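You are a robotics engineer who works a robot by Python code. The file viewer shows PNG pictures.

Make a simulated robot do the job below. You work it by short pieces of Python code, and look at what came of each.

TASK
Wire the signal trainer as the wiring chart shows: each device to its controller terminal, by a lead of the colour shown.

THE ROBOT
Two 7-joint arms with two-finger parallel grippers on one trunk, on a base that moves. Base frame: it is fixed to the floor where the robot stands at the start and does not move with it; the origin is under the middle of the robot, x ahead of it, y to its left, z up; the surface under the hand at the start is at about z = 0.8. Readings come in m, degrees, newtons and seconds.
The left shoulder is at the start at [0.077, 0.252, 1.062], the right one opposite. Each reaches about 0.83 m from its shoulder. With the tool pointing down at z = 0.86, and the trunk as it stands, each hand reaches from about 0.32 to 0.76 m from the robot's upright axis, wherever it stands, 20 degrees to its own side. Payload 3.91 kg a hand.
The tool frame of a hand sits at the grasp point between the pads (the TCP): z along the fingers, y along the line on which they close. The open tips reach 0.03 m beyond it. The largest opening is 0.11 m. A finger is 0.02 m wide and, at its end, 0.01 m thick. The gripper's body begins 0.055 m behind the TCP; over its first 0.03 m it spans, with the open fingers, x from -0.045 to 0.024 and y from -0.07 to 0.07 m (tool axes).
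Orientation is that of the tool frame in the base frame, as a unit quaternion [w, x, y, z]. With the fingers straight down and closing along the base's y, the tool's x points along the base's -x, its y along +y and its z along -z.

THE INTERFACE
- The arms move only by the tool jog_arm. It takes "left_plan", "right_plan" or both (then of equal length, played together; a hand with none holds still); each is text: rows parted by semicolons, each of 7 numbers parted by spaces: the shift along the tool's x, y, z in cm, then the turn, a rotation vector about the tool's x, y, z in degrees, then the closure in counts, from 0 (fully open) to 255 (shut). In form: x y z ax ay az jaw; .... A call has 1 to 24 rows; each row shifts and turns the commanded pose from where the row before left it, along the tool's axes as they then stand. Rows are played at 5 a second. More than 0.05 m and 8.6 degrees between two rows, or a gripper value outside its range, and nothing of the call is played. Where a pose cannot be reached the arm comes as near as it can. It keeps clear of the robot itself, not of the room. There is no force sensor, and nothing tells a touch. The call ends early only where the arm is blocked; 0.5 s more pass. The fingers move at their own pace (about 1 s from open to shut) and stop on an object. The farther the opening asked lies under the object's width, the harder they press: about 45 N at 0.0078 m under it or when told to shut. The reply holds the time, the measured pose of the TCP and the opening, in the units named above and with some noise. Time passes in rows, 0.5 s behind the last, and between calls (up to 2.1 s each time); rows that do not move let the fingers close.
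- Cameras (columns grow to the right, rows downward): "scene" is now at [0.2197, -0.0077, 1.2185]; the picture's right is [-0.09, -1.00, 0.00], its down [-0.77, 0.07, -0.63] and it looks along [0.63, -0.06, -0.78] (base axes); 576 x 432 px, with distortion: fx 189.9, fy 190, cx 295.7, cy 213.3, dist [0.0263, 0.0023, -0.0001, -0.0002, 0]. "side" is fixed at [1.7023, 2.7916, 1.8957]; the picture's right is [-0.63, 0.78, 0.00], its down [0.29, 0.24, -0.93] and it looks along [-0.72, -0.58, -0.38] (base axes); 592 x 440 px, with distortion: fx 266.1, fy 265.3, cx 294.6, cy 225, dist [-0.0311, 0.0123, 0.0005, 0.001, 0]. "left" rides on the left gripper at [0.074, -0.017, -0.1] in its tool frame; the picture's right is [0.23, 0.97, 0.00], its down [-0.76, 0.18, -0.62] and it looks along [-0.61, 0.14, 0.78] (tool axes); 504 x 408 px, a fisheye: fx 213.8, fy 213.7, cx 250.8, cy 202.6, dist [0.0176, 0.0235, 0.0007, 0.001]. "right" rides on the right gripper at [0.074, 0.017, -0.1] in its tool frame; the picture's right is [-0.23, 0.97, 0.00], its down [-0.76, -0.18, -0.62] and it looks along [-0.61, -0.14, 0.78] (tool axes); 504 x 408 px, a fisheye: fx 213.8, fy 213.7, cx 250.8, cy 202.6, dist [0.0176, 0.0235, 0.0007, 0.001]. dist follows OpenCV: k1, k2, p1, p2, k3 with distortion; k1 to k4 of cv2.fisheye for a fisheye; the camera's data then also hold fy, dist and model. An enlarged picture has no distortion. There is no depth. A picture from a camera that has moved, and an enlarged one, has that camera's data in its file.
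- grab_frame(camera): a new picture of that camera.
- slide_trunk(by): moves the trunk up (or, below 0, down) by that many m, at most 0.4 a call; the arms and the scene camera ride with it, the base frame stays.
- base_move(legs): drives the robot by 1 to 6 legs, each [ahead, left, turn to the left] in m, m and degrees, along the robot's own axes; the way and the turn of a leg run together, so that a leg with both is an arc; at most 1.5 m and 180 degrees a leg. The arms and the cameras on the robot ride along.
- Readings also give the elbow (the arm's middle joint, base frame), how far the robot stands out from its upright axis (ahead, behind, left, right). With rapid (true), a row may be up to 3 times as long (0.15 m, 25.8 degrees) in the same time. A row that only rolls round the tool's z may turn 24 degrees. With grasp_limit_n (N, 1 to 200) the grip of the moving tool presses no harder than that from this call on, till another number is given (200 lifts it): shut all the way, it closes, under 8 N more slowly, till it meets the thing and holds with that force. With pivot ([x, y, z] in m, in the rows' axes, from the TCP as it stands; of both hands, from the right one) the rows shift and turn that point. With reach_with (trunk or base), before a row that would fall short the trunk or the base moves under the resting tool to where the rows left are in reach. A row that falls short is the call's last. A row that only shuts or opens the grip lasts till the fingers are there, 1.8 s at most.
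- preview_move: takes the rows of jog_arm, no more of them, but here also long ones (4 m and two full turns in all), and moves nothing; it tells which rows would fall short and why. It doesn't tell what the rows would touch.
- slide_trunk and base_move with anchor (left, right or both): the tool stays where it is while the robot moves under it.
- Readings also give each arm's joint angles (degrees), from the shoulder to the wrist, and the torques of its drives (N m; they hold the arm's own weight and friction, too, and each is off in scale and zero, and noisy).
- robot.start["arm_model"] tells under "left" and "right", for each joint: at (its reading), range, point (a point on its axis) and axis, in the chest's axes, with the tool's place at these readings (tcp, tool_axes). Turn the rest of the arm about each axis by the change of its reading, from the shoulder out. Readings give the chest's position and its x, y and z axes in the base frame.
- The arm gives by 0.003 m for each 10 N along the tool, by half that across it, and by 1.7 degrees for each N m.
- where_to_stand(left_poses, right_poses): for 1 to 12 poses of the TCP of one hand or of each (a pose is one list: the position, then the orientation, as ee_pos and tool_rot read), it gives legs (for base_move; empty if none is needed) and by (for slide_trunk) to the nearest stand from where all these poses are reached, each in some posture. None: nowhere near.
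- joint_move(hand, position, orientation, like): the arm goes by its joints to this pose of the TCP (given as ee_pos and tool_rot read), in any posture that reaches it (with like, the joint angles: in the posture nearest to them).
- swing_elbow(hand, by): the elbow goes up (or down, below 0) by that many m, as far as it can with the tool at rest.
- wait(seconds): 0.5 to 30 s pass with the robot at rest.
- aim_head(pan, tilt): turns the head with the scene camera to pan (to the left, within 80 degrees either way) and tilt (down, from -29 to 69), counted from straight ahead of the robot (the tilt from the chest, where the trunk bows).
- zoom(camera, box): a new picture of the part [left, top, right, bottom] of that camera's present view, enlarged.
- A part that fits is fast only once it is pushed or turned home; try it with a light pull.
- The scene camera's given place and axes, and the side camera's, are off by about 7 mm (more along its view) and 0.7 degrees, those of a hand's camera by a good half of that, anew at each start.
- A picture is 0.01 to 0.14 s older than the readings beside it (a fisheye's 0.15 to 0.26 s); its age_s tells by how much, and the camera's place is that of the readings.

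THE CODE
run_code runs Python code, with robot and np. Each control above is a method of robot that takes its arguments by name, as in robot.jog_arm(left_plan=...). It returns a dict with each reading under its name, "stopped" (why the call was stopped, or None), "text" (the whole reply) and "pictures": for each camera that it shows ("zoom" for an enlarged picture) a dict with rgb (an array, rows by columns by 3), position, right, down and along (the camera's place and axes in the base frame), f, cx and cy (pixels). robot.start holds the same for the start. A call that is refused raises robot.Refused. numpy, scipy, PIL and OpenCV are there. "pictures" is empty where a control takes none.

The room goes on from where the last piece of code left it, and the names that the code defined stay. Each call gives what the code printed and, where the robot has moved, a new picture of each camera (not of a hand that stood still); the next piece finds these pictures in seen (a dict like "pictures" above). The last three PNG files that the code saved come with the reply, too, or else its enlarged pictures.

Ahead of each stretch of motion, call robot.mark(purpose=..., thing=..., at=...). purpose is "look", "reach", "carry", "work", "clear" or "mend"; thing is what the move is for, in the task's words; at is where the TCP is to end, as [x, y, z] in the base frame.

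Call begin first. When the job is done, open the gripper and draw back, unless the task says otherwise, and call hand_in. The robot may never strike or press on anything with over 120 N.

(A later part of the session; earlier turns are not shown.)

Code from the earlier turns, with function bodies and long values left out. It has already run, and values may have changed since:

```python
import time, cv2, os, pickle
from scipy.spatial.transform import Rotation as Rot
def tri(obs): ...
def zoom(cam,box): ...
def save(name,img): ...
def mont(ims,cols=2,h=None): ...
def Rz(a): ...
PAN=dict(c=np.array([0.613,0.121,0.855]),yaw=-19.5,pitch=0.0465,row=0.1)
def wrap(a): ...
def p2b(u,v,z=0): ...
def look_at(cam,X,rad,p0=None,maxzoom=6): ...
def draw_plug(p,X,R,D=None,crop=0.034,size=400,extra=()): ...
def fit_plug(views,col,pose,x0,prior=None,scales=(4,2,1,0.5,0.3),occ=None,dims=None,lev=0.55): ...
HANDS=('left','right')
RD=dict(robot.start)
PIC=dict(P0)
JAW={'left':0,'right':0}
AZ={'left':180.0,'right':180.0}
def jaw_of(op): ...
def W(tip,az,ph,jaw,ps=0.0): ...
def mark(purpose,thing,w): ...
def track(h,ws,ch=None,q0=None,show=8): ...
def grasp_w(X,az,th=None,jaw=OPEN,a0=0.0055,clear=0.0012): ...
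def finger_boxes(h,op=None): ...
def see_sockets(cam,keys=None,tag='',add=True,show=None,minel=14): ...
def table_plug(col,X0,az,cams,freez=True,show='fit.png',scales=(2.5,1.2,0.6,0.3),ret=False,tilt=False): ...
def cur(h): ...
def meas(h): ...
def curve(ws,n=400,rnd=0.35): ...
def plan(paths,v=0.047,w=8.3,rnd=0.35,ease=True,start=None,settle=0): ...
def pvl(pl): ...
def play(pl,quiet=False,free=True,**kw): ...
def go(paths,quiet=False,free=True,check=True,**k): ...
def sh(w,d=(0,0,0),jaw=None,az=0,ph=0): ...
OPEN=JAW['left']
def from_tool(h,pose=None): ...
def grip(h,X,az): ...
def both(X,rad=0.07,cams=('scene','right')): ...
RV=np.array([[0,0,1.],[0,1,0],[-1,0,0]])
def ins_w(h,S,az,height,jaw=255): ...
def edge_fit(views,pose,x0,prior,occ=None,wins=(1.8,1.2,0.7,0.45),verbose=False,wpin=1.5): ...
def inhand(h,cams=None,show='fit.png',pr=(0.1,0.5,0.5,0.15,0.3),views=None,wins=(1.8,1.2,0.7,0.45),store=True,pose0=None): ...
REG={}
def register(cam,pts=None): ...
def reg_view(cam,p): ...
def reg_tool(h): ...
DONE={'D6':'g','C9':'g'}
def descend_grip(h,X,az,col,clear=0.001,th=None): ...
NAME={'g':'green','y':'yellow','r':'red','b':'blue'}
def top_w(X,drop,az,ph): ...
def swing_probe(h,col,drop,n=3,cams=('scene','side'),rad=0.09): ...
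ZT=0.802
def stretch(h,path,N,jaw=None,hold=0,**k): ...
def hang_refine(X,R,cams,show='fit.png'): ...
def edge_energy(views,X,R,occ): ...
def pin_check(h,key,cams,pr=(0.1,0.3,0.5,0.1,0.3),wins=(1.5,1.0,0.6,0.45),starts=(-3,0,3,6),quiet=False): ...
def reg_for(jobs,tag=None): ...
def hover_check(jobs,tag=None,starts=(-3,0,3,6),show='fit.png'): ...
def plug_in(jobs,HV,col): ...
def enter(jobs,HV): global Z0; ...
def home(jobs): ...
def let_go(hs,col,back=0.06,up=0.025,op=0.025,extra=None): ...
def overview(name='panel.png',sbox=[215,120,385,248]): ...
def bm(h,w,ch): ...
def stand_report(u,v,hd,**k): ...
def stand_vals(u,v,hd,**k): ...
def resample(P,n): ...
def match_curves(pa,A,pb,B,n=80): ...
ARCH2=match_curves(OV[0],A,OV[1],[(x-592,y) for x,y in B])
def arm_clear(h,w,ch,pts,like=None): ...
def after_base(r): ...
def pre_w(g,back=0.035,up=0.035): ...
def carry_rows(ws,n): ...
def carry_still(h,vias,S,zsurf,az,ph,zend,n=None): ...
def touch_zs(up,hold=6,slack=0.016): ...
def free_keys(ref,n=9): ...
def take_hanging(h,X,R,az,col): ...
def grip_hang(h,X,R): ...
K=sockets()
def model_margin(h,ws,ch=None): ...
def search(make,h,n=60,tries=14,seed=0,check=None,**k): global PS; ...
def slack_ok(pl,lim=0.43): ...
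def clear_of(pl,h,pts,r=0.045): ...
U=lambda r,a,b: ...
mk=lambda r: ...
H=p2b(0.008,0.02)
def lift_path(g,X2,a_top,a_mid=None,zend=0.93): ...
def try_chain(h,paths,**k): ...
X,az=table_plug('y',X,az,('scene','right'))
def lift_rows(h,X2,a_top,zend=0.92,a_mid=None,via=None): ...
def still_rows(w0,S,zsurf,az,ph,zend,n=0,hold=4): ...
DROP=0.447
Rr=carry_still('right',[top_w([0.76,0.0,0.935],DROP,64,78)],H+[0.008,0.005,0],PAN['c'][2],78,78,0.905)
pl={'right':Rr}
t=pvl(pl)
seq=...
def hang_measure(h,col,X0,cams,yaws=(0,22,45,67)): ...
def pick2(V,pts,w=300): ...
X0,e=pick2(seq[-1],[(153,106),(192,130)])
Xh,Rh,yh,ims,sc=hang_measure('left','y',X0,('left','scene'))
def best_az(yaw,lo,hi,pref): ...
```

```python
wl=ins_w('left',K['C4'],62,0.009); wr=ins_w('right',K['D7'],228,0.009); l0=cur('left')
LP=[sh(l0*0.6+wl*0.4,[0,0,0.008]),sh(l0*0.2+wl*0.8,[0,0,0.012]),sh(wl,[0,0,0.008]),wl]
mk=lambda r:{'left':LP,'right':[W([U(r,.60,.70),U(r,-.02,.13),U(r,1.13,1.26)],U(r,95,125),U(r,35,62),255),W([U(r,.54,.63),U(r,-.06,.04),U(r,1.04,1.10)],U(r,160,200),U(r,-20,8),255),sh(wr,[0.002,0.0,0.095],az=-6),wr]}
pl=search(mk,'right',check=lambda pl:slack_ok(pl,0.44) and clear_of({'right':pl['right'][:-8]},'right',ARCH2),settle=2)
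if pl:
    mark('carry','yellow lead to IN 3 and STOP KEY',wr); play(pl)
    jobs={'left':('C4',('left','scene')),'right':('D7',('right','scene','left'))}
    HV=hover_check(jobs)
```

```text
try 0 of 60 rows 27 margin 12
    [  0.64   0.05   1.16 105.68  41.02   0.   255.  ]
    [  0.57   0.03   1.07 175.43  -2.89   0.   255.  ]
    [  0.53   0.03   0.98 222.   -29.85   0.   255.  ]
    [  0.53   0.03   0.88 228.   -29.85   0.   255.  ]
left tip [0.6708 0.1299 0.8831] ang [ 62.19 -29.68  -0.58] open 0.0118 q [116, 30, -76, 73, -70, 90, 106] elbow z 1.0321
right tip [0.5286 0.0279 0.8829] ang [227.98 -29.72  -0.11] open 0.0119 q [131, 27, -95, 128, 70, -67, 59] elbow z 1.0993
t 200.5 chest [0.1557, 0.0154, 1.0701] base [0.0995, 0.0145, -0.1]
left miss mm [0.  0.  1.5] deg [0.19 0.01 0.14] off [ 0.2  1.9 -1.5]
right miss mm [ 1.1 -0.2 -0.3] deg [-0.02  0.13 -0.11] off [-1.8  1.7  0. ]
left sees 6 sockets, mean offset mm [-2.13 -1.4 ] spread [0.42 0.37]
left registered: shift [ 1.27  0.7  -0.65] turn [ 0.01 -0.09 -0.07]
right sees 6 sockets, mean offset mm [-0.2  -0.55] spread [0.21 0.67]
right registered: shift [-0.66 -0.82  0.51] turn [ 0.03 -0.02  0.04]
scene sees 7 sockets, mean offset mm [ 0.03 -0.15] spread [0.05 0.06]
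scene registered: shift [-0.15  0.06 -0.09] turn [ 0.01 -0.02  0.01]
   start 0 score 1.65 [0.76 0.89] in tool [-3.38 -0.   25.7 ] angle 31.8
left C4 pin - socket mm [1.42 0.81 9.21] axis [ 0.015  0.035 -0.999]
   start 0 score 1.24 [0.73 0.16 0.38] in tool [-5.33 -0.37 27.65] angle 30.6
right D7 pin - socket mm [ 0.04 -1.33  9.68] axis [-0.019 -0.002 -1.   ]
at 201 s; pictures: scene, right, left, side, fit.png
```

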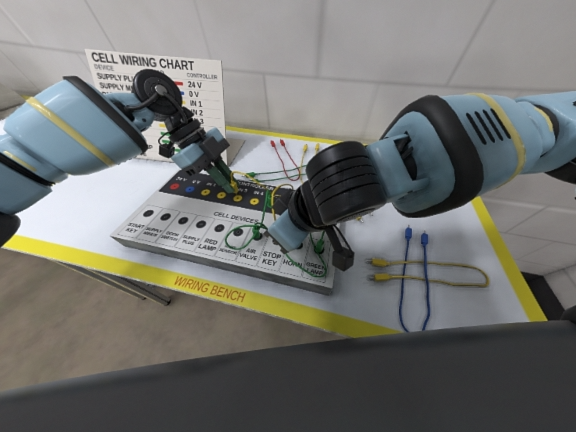

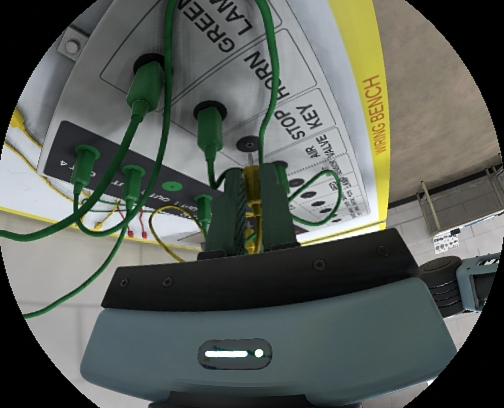

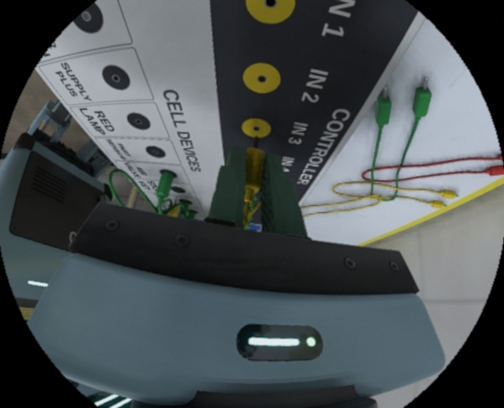

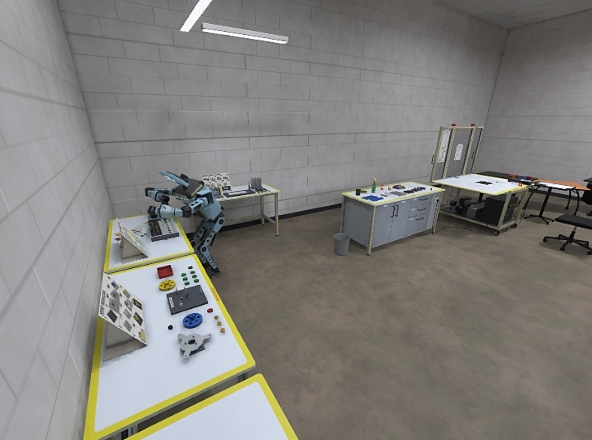

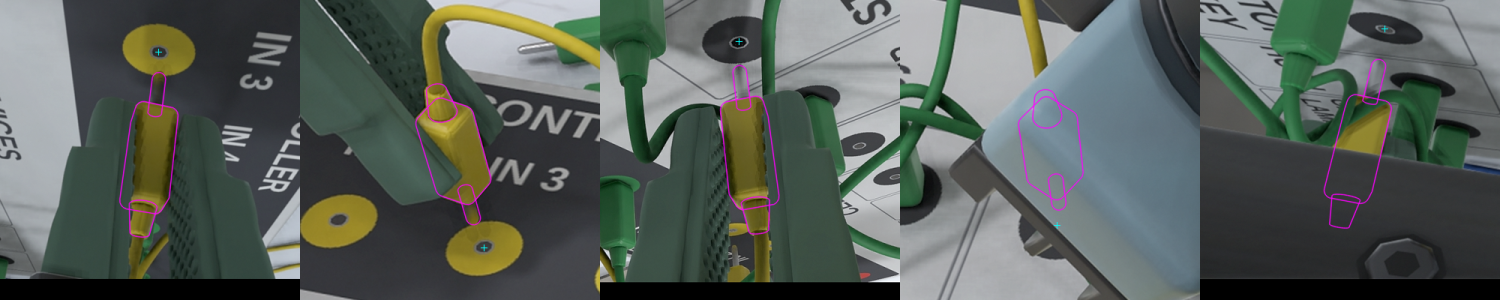

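```python
d,ax,ims=pin_check('right','D7',('right','left'),starts=(-2,0,2,4)); HV['right']=(d,ax)
X0,R0=from_tool('right',reg_tool('right'))
big=[reg_view(c,look_at(c,X0+[0,0,-0.012],0.04,PIC[c])) for c in('right','left')]
save('fit.png',mont([draw_plug(p,X0,R0,size=620,crop=0.048,extra=[K['D7']]) for p in big],2))
```

```text
start 0 score 1.09 [0.73 0.38] in tool [-5.38 -0.38 27.66] angle 30.5
   start -2 score 1.08 [0.72 0.38] in tool [-5.18 -0.36 27.48] angle 29.7
   start 2 score 1.04 [0.7  0.36] in tool [-5.03 -0.37 27.53] angle 25.4
   start 4 score 1.00 [0.72 0.31] in tool [-5.41 -0.42 29.12] angle 29.0
right D7 pin - socket mm [ 0.1  -1.26  9.69] axis [-0.019 -0.    -1.   ]
at 201 s; pictures: fit.png
```

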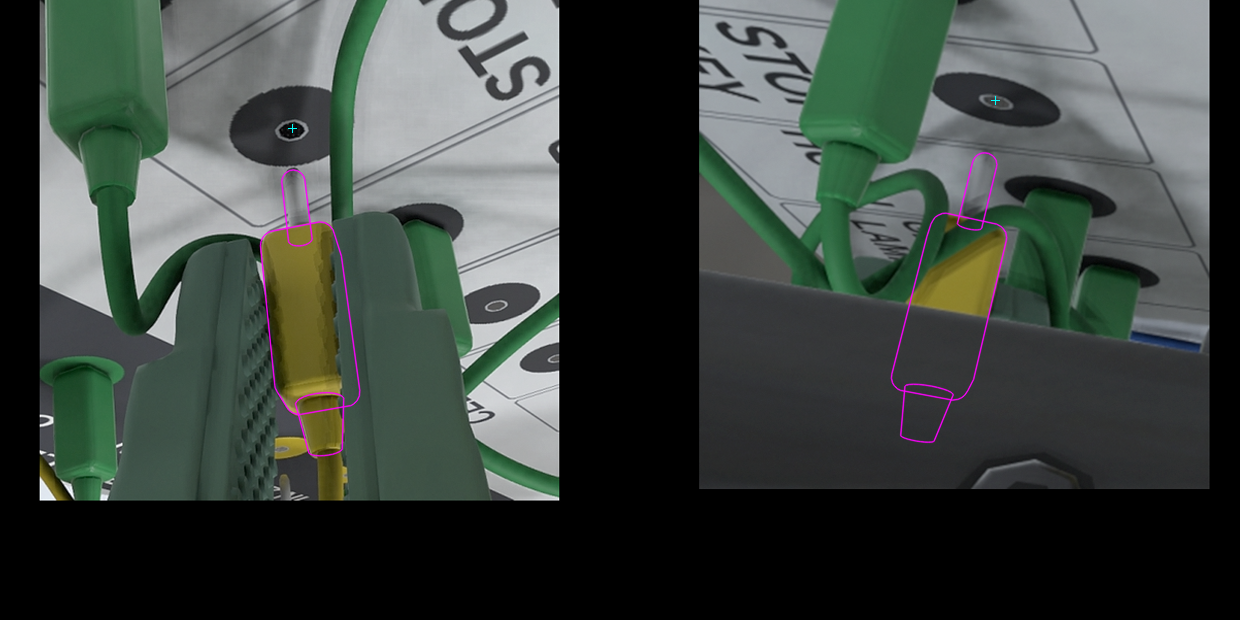

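```python
jobs={'left':('C4',('left','scene')),'right':('D7',('right','left'))}
plug_in(jobs,HV,'y')
```

```text
left sees 6 sockets, mean offset mm [-2.23 -1.09] spread [0.5  0.41]
left registered: shift [ 1.24  0.36 -0.38] turn [ 0.11 -0.1   0.04]
right sees 6 sockets, mean offset mm [0.63 1.37] spread [0.37 0.42]
right registered: shift [-0.07 -0.9   0.08] turn [-0.08  0.01  0.06]
scene sees 7 sockets, mean offset mm [ 0.01 -0.08] spread [0.02 0.05]
scene registered: shift [-0.03  0.08 -0.09] turn [-0.   -0.01  0.  ]
   start 0 score 1.58 [0.75 0.83] in tool [-3.33 -0.02 25.59] angle 31.7
left C4 pin - socket mm [-0.63  0.27  1.61] axis [-0.001  0.001 -1.   ]
   start 0 score 1.31 [0.78 0.53] in tool [-5.3  -0.1  27.14] angle 31.4
right D7 pin - socket mm [-1.66 -0.06  2.57] axis [-0.015 -0.011 -1.   ]
entered {'left': np.float64(3.12), 'right': np.float64(5.74)} {'left': array([-0.71, -1.03]), 'right': array([-0.43, -1.27])}
pushed {'left': np.float64(14.03), 'right': np.float64(13.54)}
left sees 6 sockets, mean offset mm [-0.98 -1.17] spread [0.31 0.27]
left registered: shift [ 0.46  0.84 -0.11] turn [ 0.03 -0.09 -0.02]
right sees 3 sockets, mean offset mm [-1.61 -0.83] spread [0.18 0.71]
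right registered: shift [ 0.32 -0.29  0.33] turn [ 0.04 -0.01 -0.06]
scene sees 5 sockets, mean offset mm [ 0.05 -0.07] spread [0.03 0.05]
scene registered: shift [-0.04  0.04 -0.15] turn [ 0.   -0.01  0.01]
left C4 front face - socket mm [ 0.15 -0.3  -0.02] change [ 0.18 -0.01  0.05 -0.56 -0.11 -0.11] err 0.09
right D7 front face - socket mm [-0.14 -0.23  0.22] change [ 0.23  0.08 -0.26 -0.39 -0.16 -0.48] err 0.12
at 204 s; pictures: scene, right, left, side, hover.png, fit.png
```

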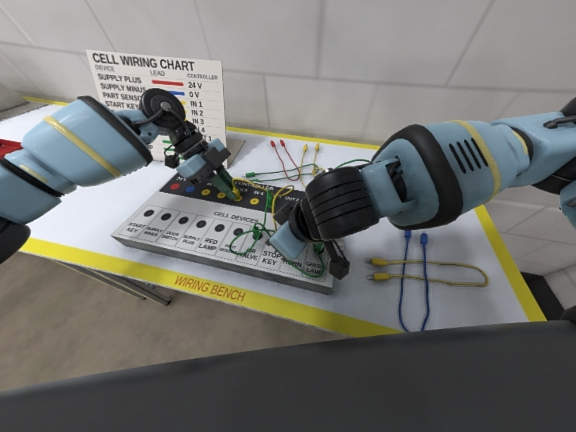

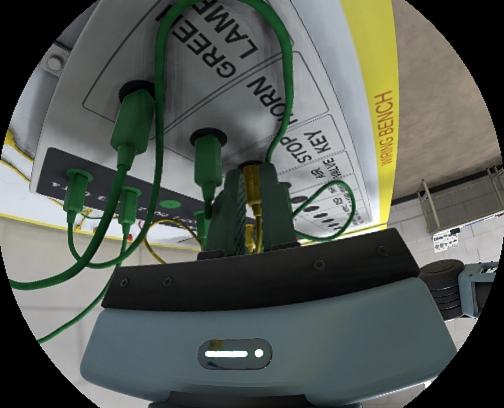

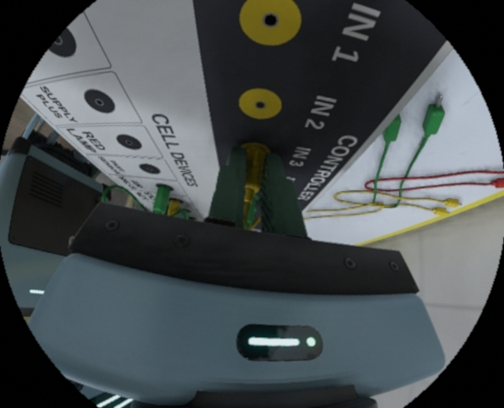

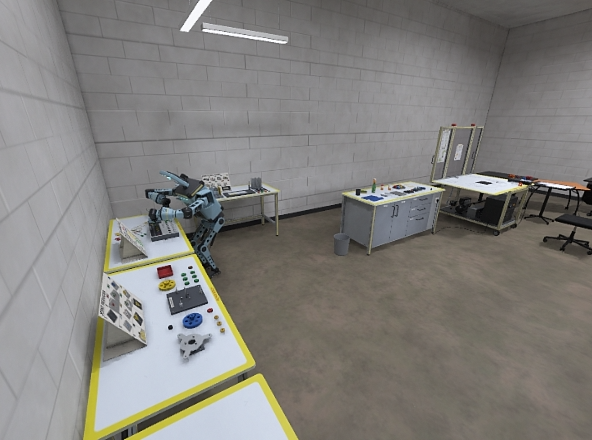

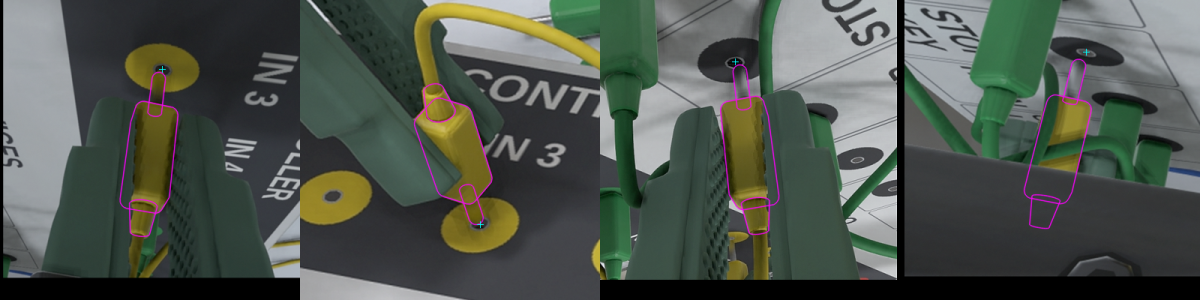

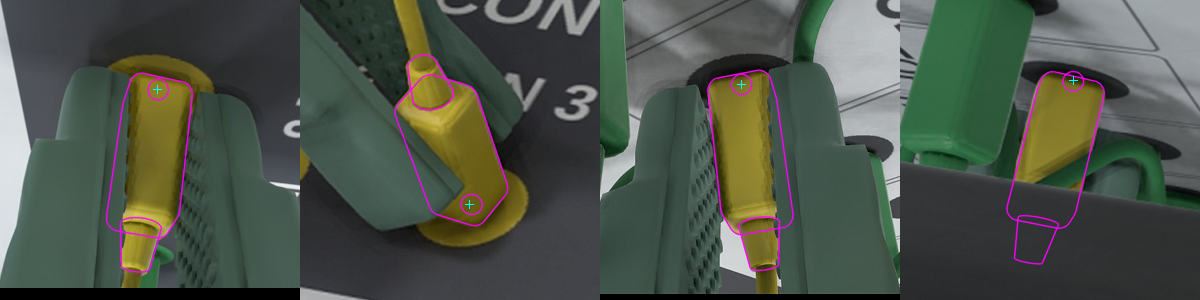

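```python
DONE.update(C4='y',D7='y')
let_go(HANDS,'y',back=0.07,up=0.008,op=0.023,extra={'left':[0.0,0.04,0.05],'right':[-0.005,-0.05,0.07]})
OV=overview(sbox=[185,130,385,280])
```

```text
left tip [0.6875 0.2017 0.9779] ang [ 62.2  -31.87  -0.77] open 0.0225 q [123, 33, -72, 63, -65, 103, 100] elbow z 1.0803
right tip [ 0.4999 -0.0471  0.9983] ang [228.09 -30.56   0.64] open 0.0226 q [141, 42, -82, 135, 91, -74, 50] elbow z 1.1527
t 206.5 chest [0.1542, 0.0151, 1.0742] base [0.0995, 0.0145, -0.1]
left miss mm [ 1.5 -1.4  0.8] deg [0.09 0.01 0.04] off [-0.5  2.9 -1.7]
right miss mm [ 0.7 -0.9 -0. ] deg [ 0.11 -0.15  0.02] off [-1.2  2.2 -0.7]
at 206 s; pictures: scene, right, left, side, panel.png
```

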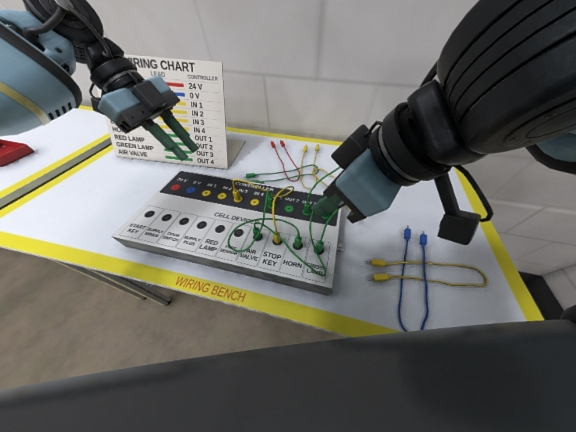

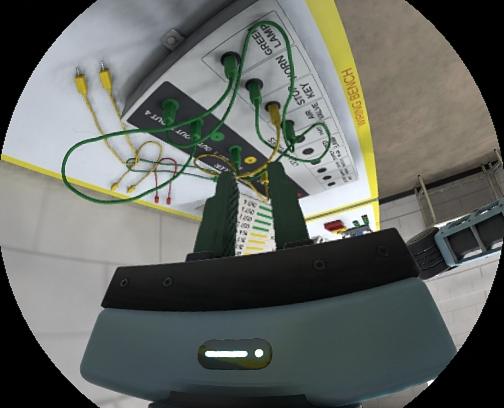

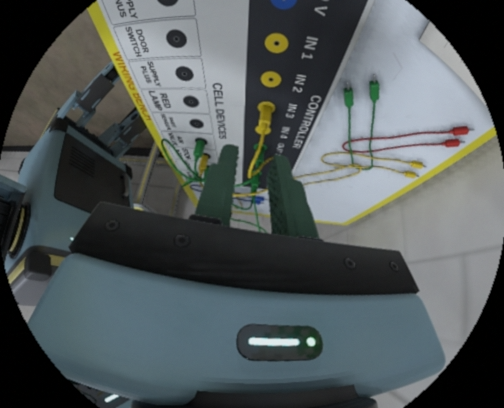

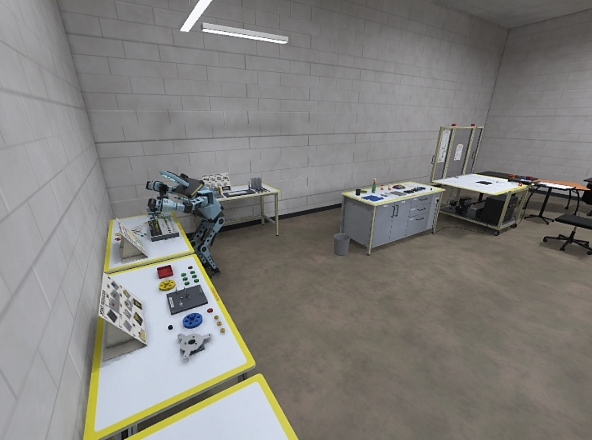

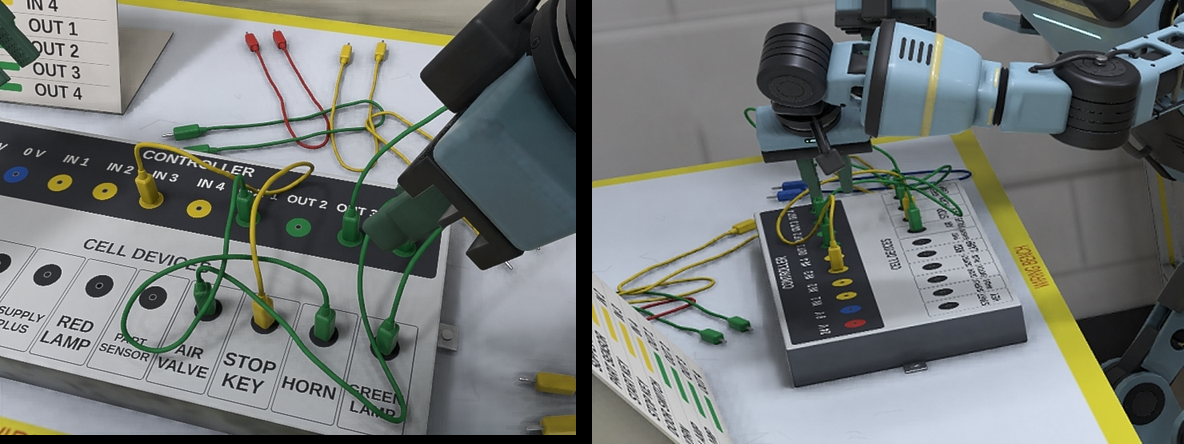

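```python
Xn,azn=table_plug('y',(0.4415,-0.187,0.8075),83,('scene',),freez=False,show=None); Xf,azf=table_plug('y',(0.478,-0.196,0.8075),82,('scene',),freez=False,show=None)
save('x.png',np.zeros((8,8,3),np.uint8))
for X,az,X2 in((Xn,azn,[0.48,-0.19]),(Xf,azf,[0.445,-0.19])):
    g=grasp_w(X,az,jaw=OPEN); pre=pre_w(g); m1=W([0.49,-0.19,1.03],185,-10,OPEN); m2=W([0.48,-0.25,0.95],115,38,OPEN)
    t,pl=try_chain('right',[m1,m2,pre,g]); print(X,len(pl['right']),t[:200]); track('right',pl['right'],show=3)
    for H in(p2b(-0.09,0.06),p2b(-0.01,0.06)):
      for at,av,ae in((75,80,85),(60,70,85),(85,90,95)):
        ch_=[m1,m2,pre,g,g]+lift_path(g,X2,at,zend=1.0)+[top_w([0.54,0.06,1.0],DROP,av,80),top_w([H[0],H[1],0.87],DROP,ae,78)]
        print('   ',H[:2].round(2),at,av,ae,try_chain('right',ch_)[0][:130])
```

```text
plug y [ 0.442  -0.1894  0.8075] az 88.1 tilt [0.  0.1] [442] err 0.15
plug y [ 0.476  -0.1971  0.8075] az 76.3 tilt [0.  0.1] [446] err 0.10
[ 0.442  -0.1894  0.8075] 22 every row is in reach
    ([143, 42, -83, 135, 93, -75, 52], [0.42, -0.44, 1.16], 9, 4)
    ([155, 51, -95, 123, 117, -96, 79], [0.37, -0.48, 1.19], 14, 6)
    ([130, 68, -84, 115, 129, -93, 106], [0.32, -0.53, 1.09], 22, 8)
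    ([34, 79, -25, 129, 125, -45, 105], [0.2, -0.56, 0.99], 15, 13)
    ([34, 79, -25, 129, 125, -45, 105], [0.2, -0.56, 0.99], 15, 13)
    [0.55 0.21] 75 80 85 every row is in reach
    [0.55 0.21] 60 70 85 right hand would fall short: row 21, 22, 23, 24 (row 21: joint 2, 7 at its end (1 is at the shoulder); short by 0.033 m and 1.0 de
    [0.55 0.21] 85 90 95 every row is in reach
    [0.63 0.18] 75 80 85 every row is in reach
    [0.63 0.18] 60 70 85 right hand would fall short: row 21, 22, 23, 24 (row 21: joint 2, 7 at its end (1 is at the shoulder); short by 0.033 m and 1.0 de
    [0.63 0.18] 85 90 95 every row is in reach
[ 0.476  -0.1971  0.8075] 24 every row is in reach
    ([143, 42, -83, 135, 93, -75, 52], [0.42, -0.44, 1.16], 9, 4)
    ([156, 52, -98, 122, 119, -96, 82], [0.36, -0.48, 1.19], 14, 6)
    ([133, 74, -93, 116, 132, -84, 107], [0.29, -0.55, 1.09], 28, 9)
    ([41, 83, -34, 129, 125, -33, 111], [0.2, -0.57, 1.01], 14, 18)
    [0.55 0.21] 75 80 85 every row is in reach
    [0.55 0.21] 60 70 85 right hand would fall short: row 21, 22, 23, 24 (row 21: joint 2, 7 at its end (1 is at the shoulder); short by 0.029 m and 1.0 de
    [0.55 0.21] 85 90 95 right hand would fall short: row 19, 20, 21, 22, 23, 24 (row 19: the arm would meet the robot's body; short by 0.091 m and 2.0 deg
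    [0.63 0.18] 75 80 85 every row is in reach
    [0.63 0.18] 60 70 85 right hand would fall short: row 21, 22, 23, 24 (row 21: joint 2, 7 at its end (1 is at the shoulder); short by 0.031 m and 1.0 de
    [0.63 0.18] 85 90 95 right hand would fall short: row 19, 20, 21, 22, 23, 24 (row 19: the arm would meet the robot's body; short by 0.091 m and 2.0 deg
at 206 s; pictures: scene, side, x.png
```

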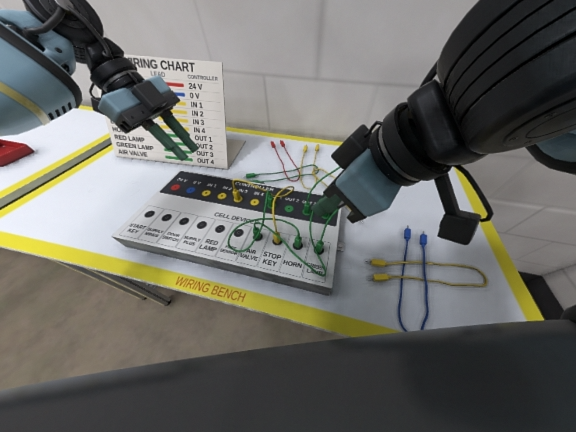

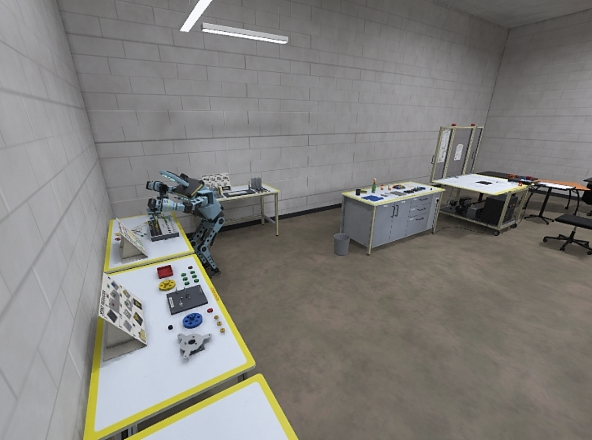

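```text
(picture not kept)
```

```python
X,az=Xn,azn; H=p2b(-0.005,0.065)
g=grasp_w(X,az,th=58,jaw=OPEN); pre=pre_w(g); m1=W([0.48,-0.19,1.03],185,-10,OPEN); m2=W([0.46,-0.25,0.95],118,38,OPEN)
lw=W([H[0]+0.018,H[1]+0.09,0.93],78,-32,jaw_of(0.05))
mark('reach','plug of a yellow lead',g)
go({'right':[m1,m2,pre],'left':[W([0.68,0.235,0.97],66,-32,lw[6]),W([0.66,0.265,0.945],74,-32,lw[6]),lw]},settle=2)
def table_plug(col,X0,az,cams,freez=True,show='fit.png',tilt=False):
    """colour outline first, then edges with the pin"""
    X0=np.array(X0,float); V=[look_at(c,X0,0.036,PIC[c]) for c in cams]
    occ=[O for O in finger_boxes('left')+finger_boxes('right') if np.linalg.norm(O.mean(0)-X0)<0.13]
    pose=lambda x:(X0+x[:3]/1e3,Rz(az+x[3])@Rot.from_euler('yx',x[4:6],degrees=True).as_matrix())
    pr=lambda x:np.r_[x[2]*(0.3 if freez else 20),x[4:6]*(0.1 if tilt else 3)]
    x,n,e=fit_plug(V,col,pose,np.zeros(6),prior=pr,scales=(2.5,1.2,0.6,0.3),occ=occ)
    x,n,e=edge_fit(V,pose,x,pr,occ=occ,wins=(1.0,0.6)); X,R=pose(x)
    print('plug',col,X,'az %.1f'%(az+x[3]),'tilt',x[4:6].round(1),'score',np.round(edge_energy(V,X,R,occ),2))
    if show: save(show,mont([draw_plug(p,X,R,size=300) for p in V],len(V)))
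    return X,az+x[3]
X,az=table_plug('y',X,az,('scene','right'),tilt=True)
```

```text
right tip [ 0.4397 -0.2199  0.844 ] ang [88.15 58.11 -0.13] open 0.0266 q [116, 92, -105, 129, 138, -46, 97] elbow z 1.054
left tip [0.6511 0.2784 0.93  ] ang [ 77.79 -32.     0.2 ] open 0.0497 q [116, 52, -71, 82, -65, 93, 111] elbow z 1.0483
t 211.4 chest [0.1541, 0.0162, 1.0751] base [0.0995, 0.0145, -0.1]
right miss mm [-1.3 -1.1 -1.7] deg [ 0.09  0.11 -0.13] off [0.1 3.3 1.1]
left miss mm [0.5 0.6 0. ] deg [-0.21 -0.    0.2 ] off [-1.1  2.3 -1.8]
plug y [ 0.4419 -0.1898  0.8074] az 88.0 tilt [-0.3 -0.6] score [0.92 0.79]
at 211 s; pictures: scene, right, left, side, fit.png
```

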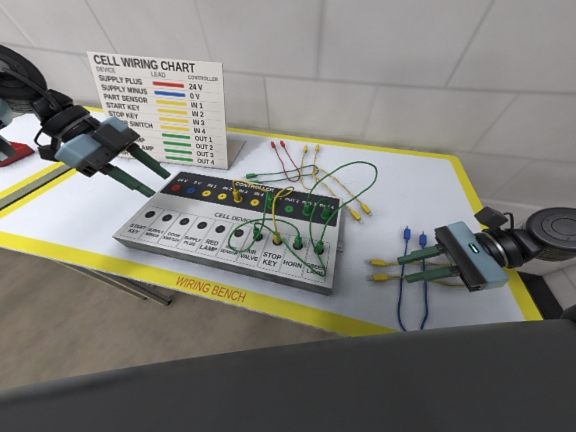

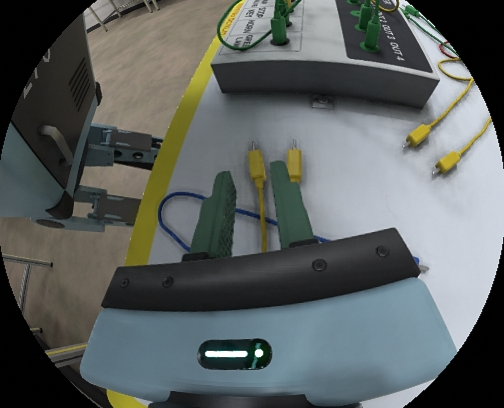

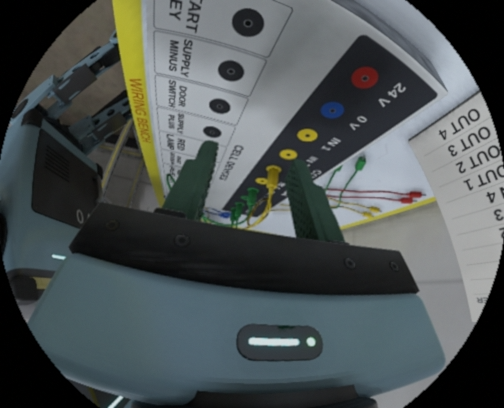

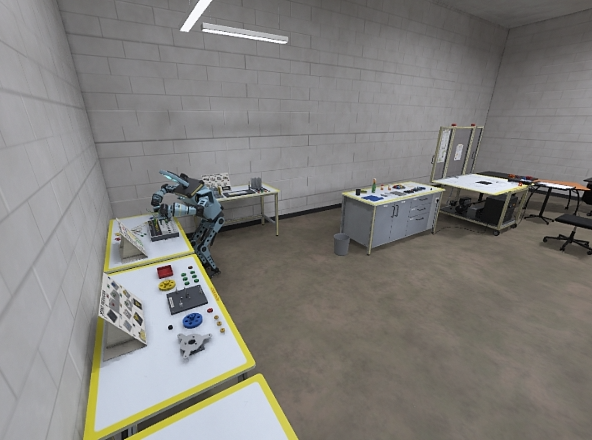

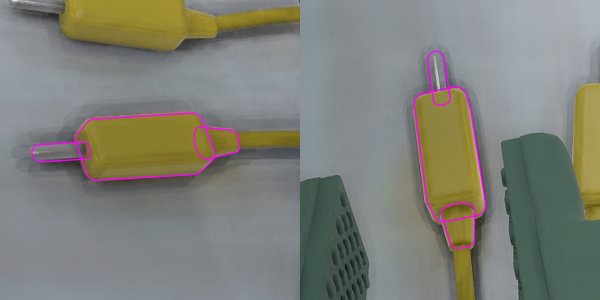

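```python
def descend_grip(h,X,az,col,clear=0.001,th=None,op=None):
    a=AZ[h]+wrap(az-AZ[h]); g=grasp_w(X,a,th=th,jaw=JAW[h] if op is None else jaw_of(op),clear=clear); d=Rz(a)@np.array([1,0,0.])
    mark('reach','plug of a %s lead'%NAME[col],g)
    go({h:[sh(g,-0.007*d+[0,0,0.015]),g]},v=0.014,settle=1,check=True,quiet=True)
    e=meas(h)[:3]-g[:3]; print('miss',(e*1e3).round(1),'q',np.round(RD[h+'_joint angles']),'elbow',RD[h+'_elbow'])
    if abs(e[2])>0.0018 or np.linalg.norm(e)>0.0035: print('not closing'); return False
    grip(h,X,a); return True
if descend_grip('right',X,az,'y',th=58,op=0.021,clear=0.0012):
    DROP=0.45
    rows=lift_rows('right',[0.478,-0.185],80,zend=0.93,via=W([0.455,-0.085,1.0],84,66,255)); rows[:,6]=255; t=pvl({'right':rows}); print(len(rows),t)
    if 'every row' in t:
        mark('carry','yellow lead',rows[-1]); play({'right':rows})
        a=zoom('scene',[325,170,525,330]); b=zoom('side',[128,180,208,240]); save('panel.png',mont([a['rgb'],b['rgb']]))
```

```text
miss [ 2.2  1.7 -0. ] q [ 111.   85. -107.  130.  134.  -36.   99.] elbow [0.2291, -0.5638, 1.0443]
grip right 0.0118 plug in tool [-6.6  0.  26.1] angle 32.0
23 every row is in reach
right tip [ 0.4875 -0.1263  1.3791] ang [80.17 77.65  0.26] open 0.0117 q [155, 56, -63, 98, 146, -62, 167] elbow z 1.1893
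t 218.7 chest [0.1548, 0.0155, 1.0755] base [0.0995, 0.0145, -0.1]
right miss mm [-0.7  0.6 -0.9] deg [ 0.17 -0.35  0.26] off [-1.4  1.   1.8]
at 220 s; pictures: scene, right, side, panel.png
```

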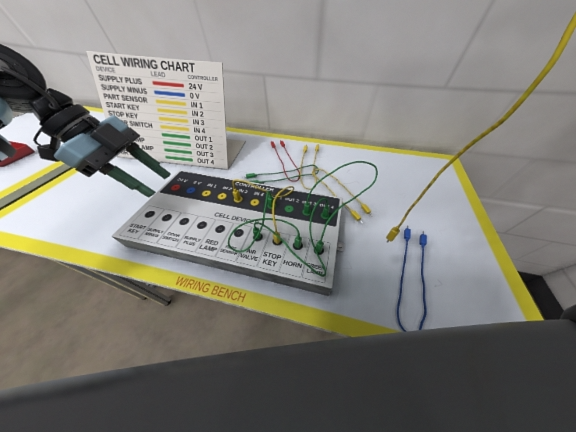

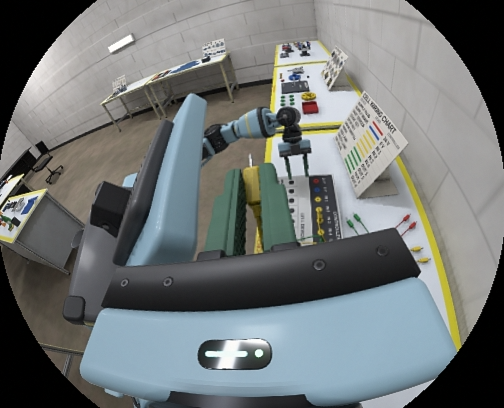

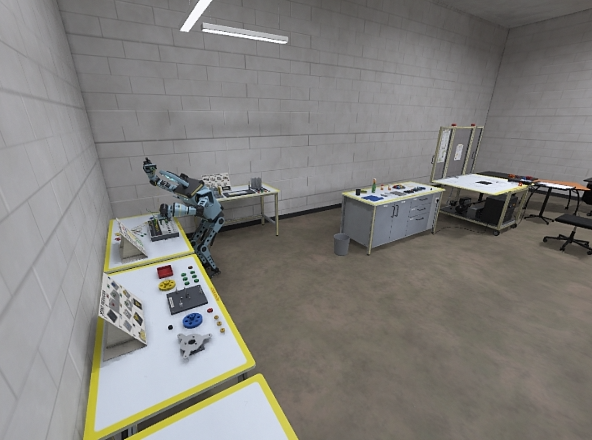

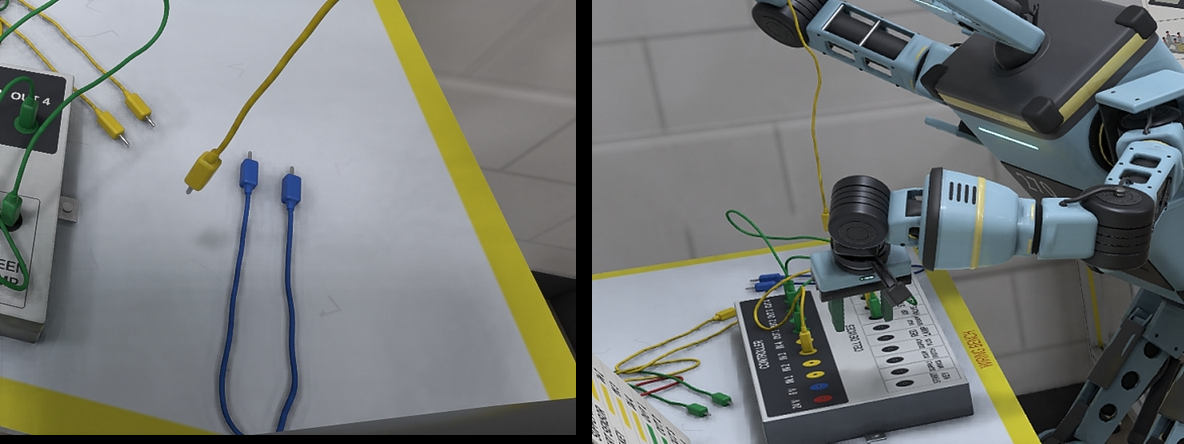

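```python
def carry_still(h,vias,S,zsurf,az,ph,zend,hold=4,v=0.047):
    tail=still_rows(None,S,zsurf,az,ph,zend,hold=hold); a=sh(tail[0],[0,0,0.012]); ws=[cur(h)]+vias+[a]
    C=curve(ws,rnd=0.5); Ls=np.r_[0,np.cumsum(np.linalg.norm(np.diff(C[:,:3],axis=0),axis=1)+1e-9)]
    n=10
    while True:
        k=min(6,n/2); st=np.minimum(np.minimum(np.arange(n)+0.5,n-0.5-np.arange(n)),k)
        if st.max()/st.sum()*Ls[-1]<=v: break
        n+=1
    u=np.interp(np.cumsum(st)/st.sum()*Ls[-1],Ls,np.arange(len(Ls)))
    return np.array([np.interp(u,np.arange(len(C)),C[:,j]) for j in range(7)]).T,tail
def carry_and_still(h,col,vias,S,zsurf,az,zend,other=None):
    A,B=carry_still(h,vias,S,zsurf,az,78,zend); t=pvl({h:np.vstack([A,B[[2,-1]]])}); print(len(A),len(B),t[:200])
    if 'every row' not in t: return False
    mark('carry','%s lead'%NAME[col],B[-1])
    if len(A)+len(B)<=24: play({h:np.vstack([A,B])})
    else:
        n=min(24,len(A)+4); R=np.vstack([A,B]); play({h:R[:n]},quiet=True); play({h:R[n:]})
    return True
for az_,x1,x2 in((86,0.50,0.57),(90,0.51,0.58),(82,0.51,0.58)):
    ok=carry_and_still('right','y',[top_w([x1,-0.12,1.01],DROP,az_,80),top_w([x2,0.10,1.01],DROP,az_,80),top_w([H[0]-0.008,H[1]-0.01,0.96],DROP,az_,78)],H,PAN['c'][2],az_,0.905)
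    if ok: break
if ok:
    seq=[both([H[0],H[1],0.905],0.05,('scene','left')) for i in range(2)]
    save('sw.png',mont([cv2.resize(v['rgb'],(300,int(300*v['rgb'].shape[0]/v['rgb'].shape[1]))) for V in seq for v in V],4))
```

```text
17 15 every row is in reach
right tip [0.6378 0.2462 1.3544] ang [85.81 78.14 -0.11] open 0.0117 q [149, -9, -62, 40, 128, -55, 150] elbow z 1.2236
t 228.5 chest [0.1549, 0.0153, 1.0759] base [0.0996, 0.0145, -0.1]
right miss mm [ 1.  -0.4 -0.6] deg [-0.19  0.14 -0.11] off [-0.2  2.5  1.6]
at 231 s; pictures: scene, right, side, sw.png
```

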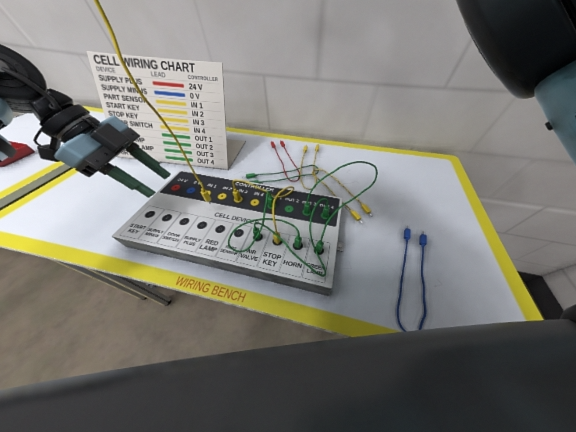

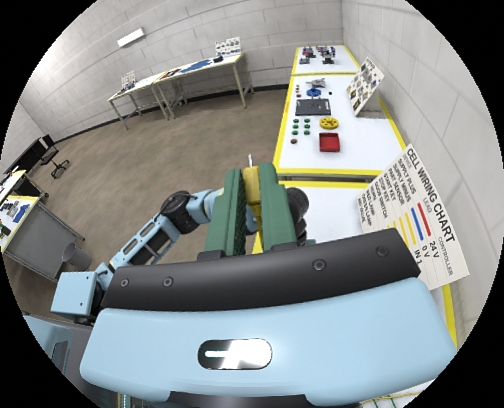

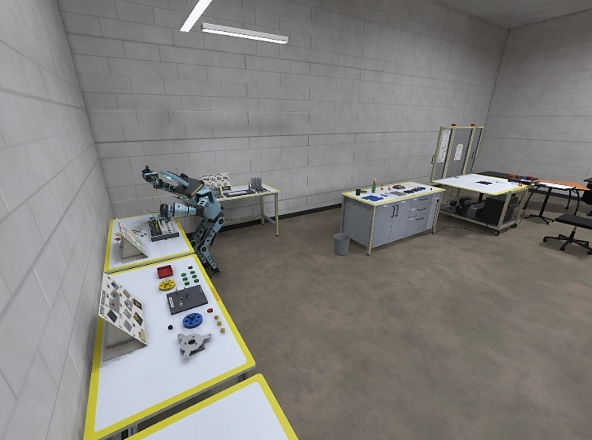

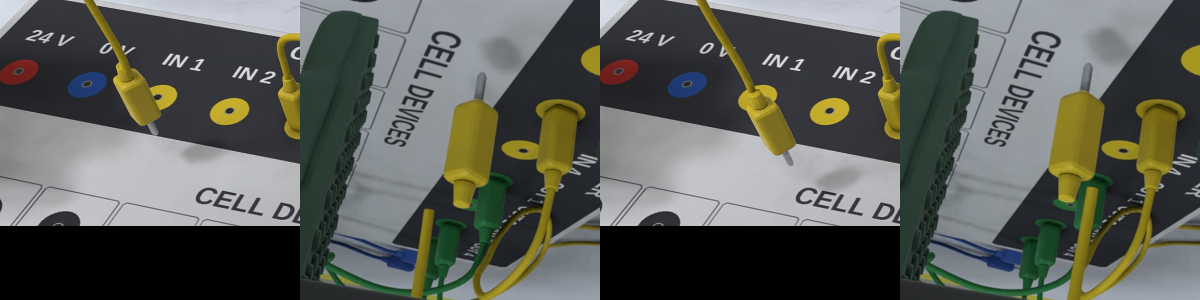

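```python
print(pick2(seq[0],[(138,102),(173,140)]),pick2(seq[1],[(173,130),(180,135)]))
seq=[both([H[0],H[1],0.905],0.05,('scene','left')) for i in range(3)]
save('sw.png',mont([cv2.resize(v['rgb'],(300,int(300*v['rgb'].shape[0]/v['rgb'].shape[1]))) for V in seq for v in V],6))
```

```text
(array([0.6406, 0.1981, 0.9048]), [0.0009178583532323787, 0.0009178583532325773]) (array([0.6377, 0.1833, 0.892 ]), [0.0036151919970403017, 0.003615191997040079])
at 236 s; pictures: sw.png
```

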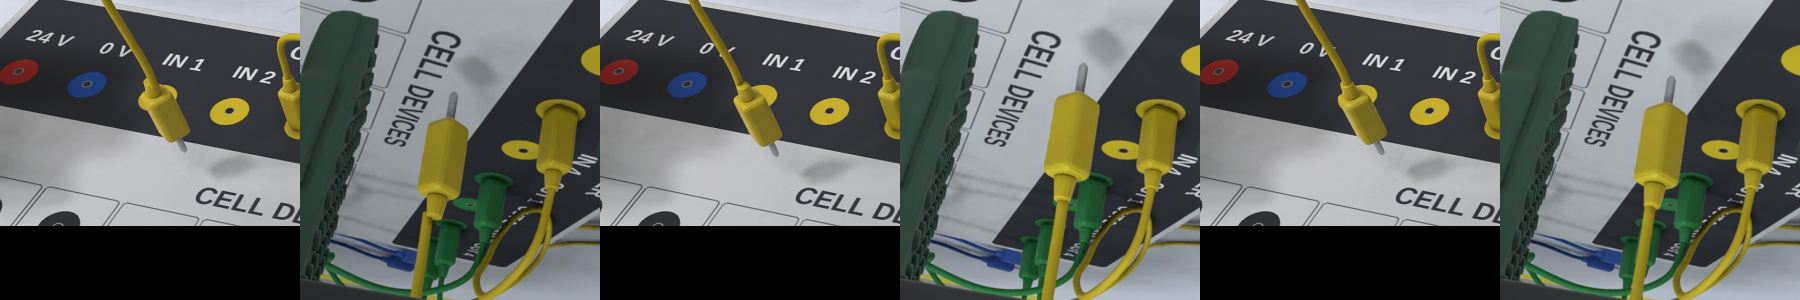

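```python
def rebrush(h,col,zplug,zsurf,zend):
    w0=cur(h); d=zsurf+0.028-zplug; up=zend-zsurf-0.028
    zs=[0.002,-0.005,-0.008,-0.008,-0.0065,-0.005,-0.0037,-0.0025,-0.0013,0,0.0013,0.003,0.008,(up+0.008)/2,up,up]
    rows=np.array([sh(w0,[0,0,d+z]) for z in zs]); mark('mend','%s lead: still its hanging plug'%NAME[col],rows[-1]); play({h:rows},quiet=True)
def peek(X,cams=('scene','left'),n=2):
    seq=[both(X,0.05,cams) for i in range(n)]
    save('sw.png',mont([cv2.resize(v['rgb'],(300,int(300*v['rgb'].shape[0]/v['rgb'].shape[1]))) for V in seq for v in V],n*len(cams))); return seq
rebrush('right','y',0.899,PAN['c'][2],0.903); seq=peek([H[0],H[1],0.905])
```

```text
at 242 s; pictures: scene, right, side, sw.png
```

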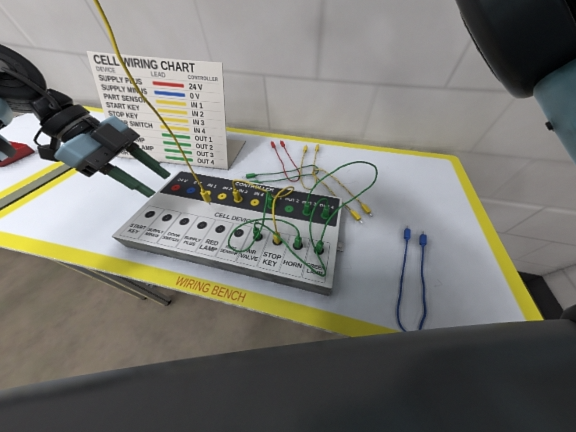

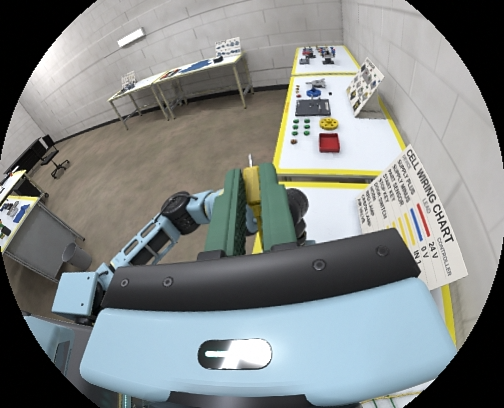

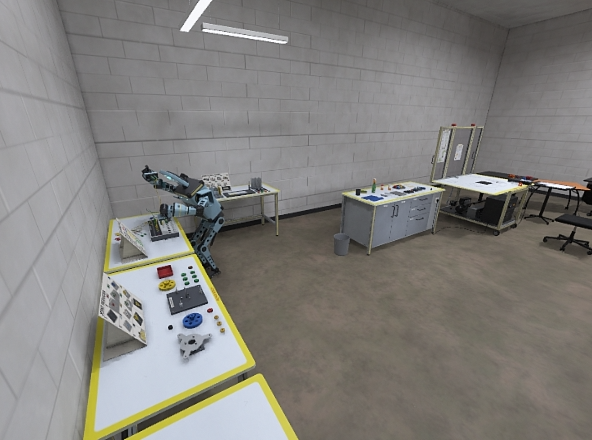

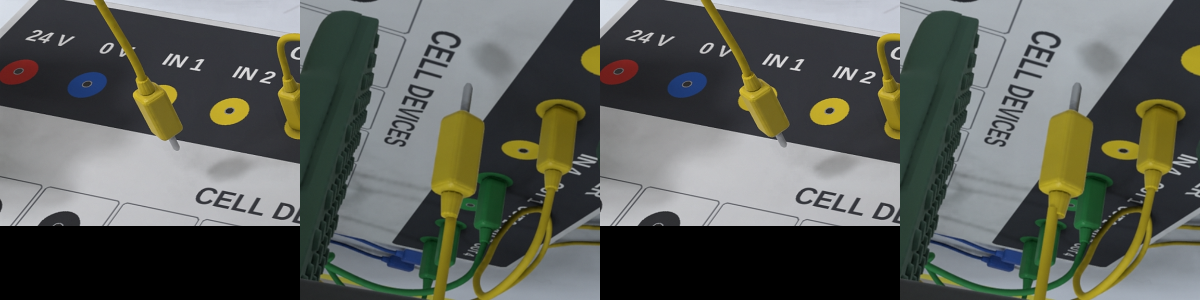

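```python
X0,e=pick2(seq[-1],[(165,110),(166,150)]); print(X0,e)
Xh,Rh,yh,ims,sc=hang_measure('left','y',X0,('left','scene'))
if sc>0.5:
    azl=best_az(yh,42,100,70); print(azl); take_hanging('left',Xh,Rh,azl,'y')
    i2=inhand('left',cams=('left',),pr=(0.1,0.2,1.5,0.1,0.3),show=None,wins=(3,1.8,1.2,0.7,0.45))[0]; save('fit.png',mont(ims+i2,3))
```

```text
[0.6369 0.1849 0.9022] [0.0004062745471730773, 0.00040627454717298306]
left sees 5 sockets, mean offset mm [-1.09 -3.01] spread [0.47 0.65]
left registered: shift [ 0.78  0.56 -1.39] turn [ 0.05 -0.05  0.  ]
scene sees 6 sockets, mean offset mm [ 0.12 -0.07] spread [0.02 0.05]
scene registered: shift [-0.11  0.06 -0.06] turn [ 0. -0. -0.]
plug [0.6364 0.1853 0.9028] for this hand [0.6355 0.1846 0.9044] yaw 76 axis [ 0.09   0.027 -0.996] score [0.45 0.42]
at 242 s; pictures: fit.png
```

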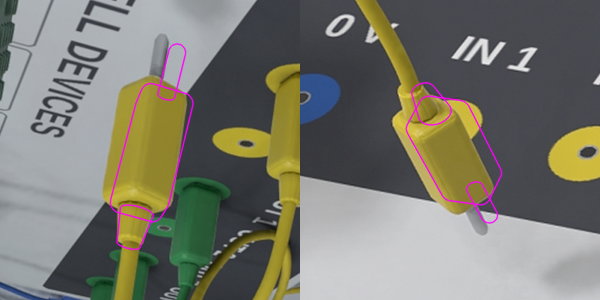

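```python
def hang_measure(h,col,X0,cams,yaws=(0,30,60),reg=True):
    X0=np.array(X0,float)
    for c in cams:
        if c!='side' and reg: register(c,see_sockets(c,keys=free_keys(X0,7),add=False))
    V=[reg_view(c,look_at(c,X0,0.045 if c!='side' else 0.07,PIC[c])) for c in cams]; O=[o for o in finger_boxes('left')+finger_boxes('right') if np.linalg.norm(o.mean(0)-X0)<0.15]
    best=None; pr=lambda x:x*np.array([0.03,0.03,0.03,0.02,0.08,0.08])
    for y0 in yaws:
      for colour_first in(True,False):
        pose=lambda x:(X0+x[:3]/1e3,Rot.from_euler('zxy',[y0+x[3],x[4],x[5]],degrees=True).as_matrix()@RV); x=np.zeros(6)
        if colour_first:
            try: x=fit_plug(V,col,pose,x,prior=lambda x:x*np.array([0.03,0.03,0.03,0.2,0.5,0.5]),scales=(3.5,2,1,0.5),occ=O)[0]
            except Exception: continue
        x,n,e=edge_fit(V,pose,x,pr,occ=O,wins=(2.0,1.3,0.9,0.6))
        X,R=pose(x); en=edge_energy(V,X,R,O)
        if best is None or sum(en)>sum(best[0]): best=(en,X,R)
    en,X,R=best; yaw=np.degrees(np.arctan2(R[1,1],R[0,1]))%90; ims=[draw_plug(p,X,R,size=300) for p in V]; save('fit.png',mont(ims,len(ims)))
    dp,dR,c=REG[h]; Xr=c+dR.T@(X-c-dp); print('plug',X,'for this hand',Xr,'yaw %.0f'%yaw,'axis',R[:,0].round(3),'score',np.round(en,2))
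    return Xr,R,yaw,ims,min(en)
Xh,Rh,yh,ims,sc=hang_measure('left','y',[0.634,0.185,0.902],('left','scene'),reg=False)
if sc>0.6:
    Xh[:2]=(Xh[:2]+np.array([0.6355,0.1855]))/2
    azl=best_az(yh,42,100,70); print(azl); take_hanging('left',Xh,Rh,azl,'y')
    i2=inhand('left',cams=('left',),pr=(0.1,0.2,1.5,0.1,0.3),show=None,wins=(3,1.8,1.2,0.7,0.45))[0]; save('fit.png',mont(ims+i2,3))
```

```text
plug [0.6351 0.1877 0.9025] for this hand [0.6342 0.187  0.9041] yaw 48 axis [-0.004  0.003 -1.   ] score [0.95 0.94]
47.62887661906768
miss [ 0.7 -0.2 -1. ]
grip left 0.0119 plug in tool [-2.8  0.  24.8] angle 32.0
in hand left [-2.05 -0.   26.13] angle 33.9 change [ 1.47 -0.07 -0.    1.89  1.03] [[74, 11, 36]] err 0.14
at 245 s; pictures: scene, left, side, fit.png
```

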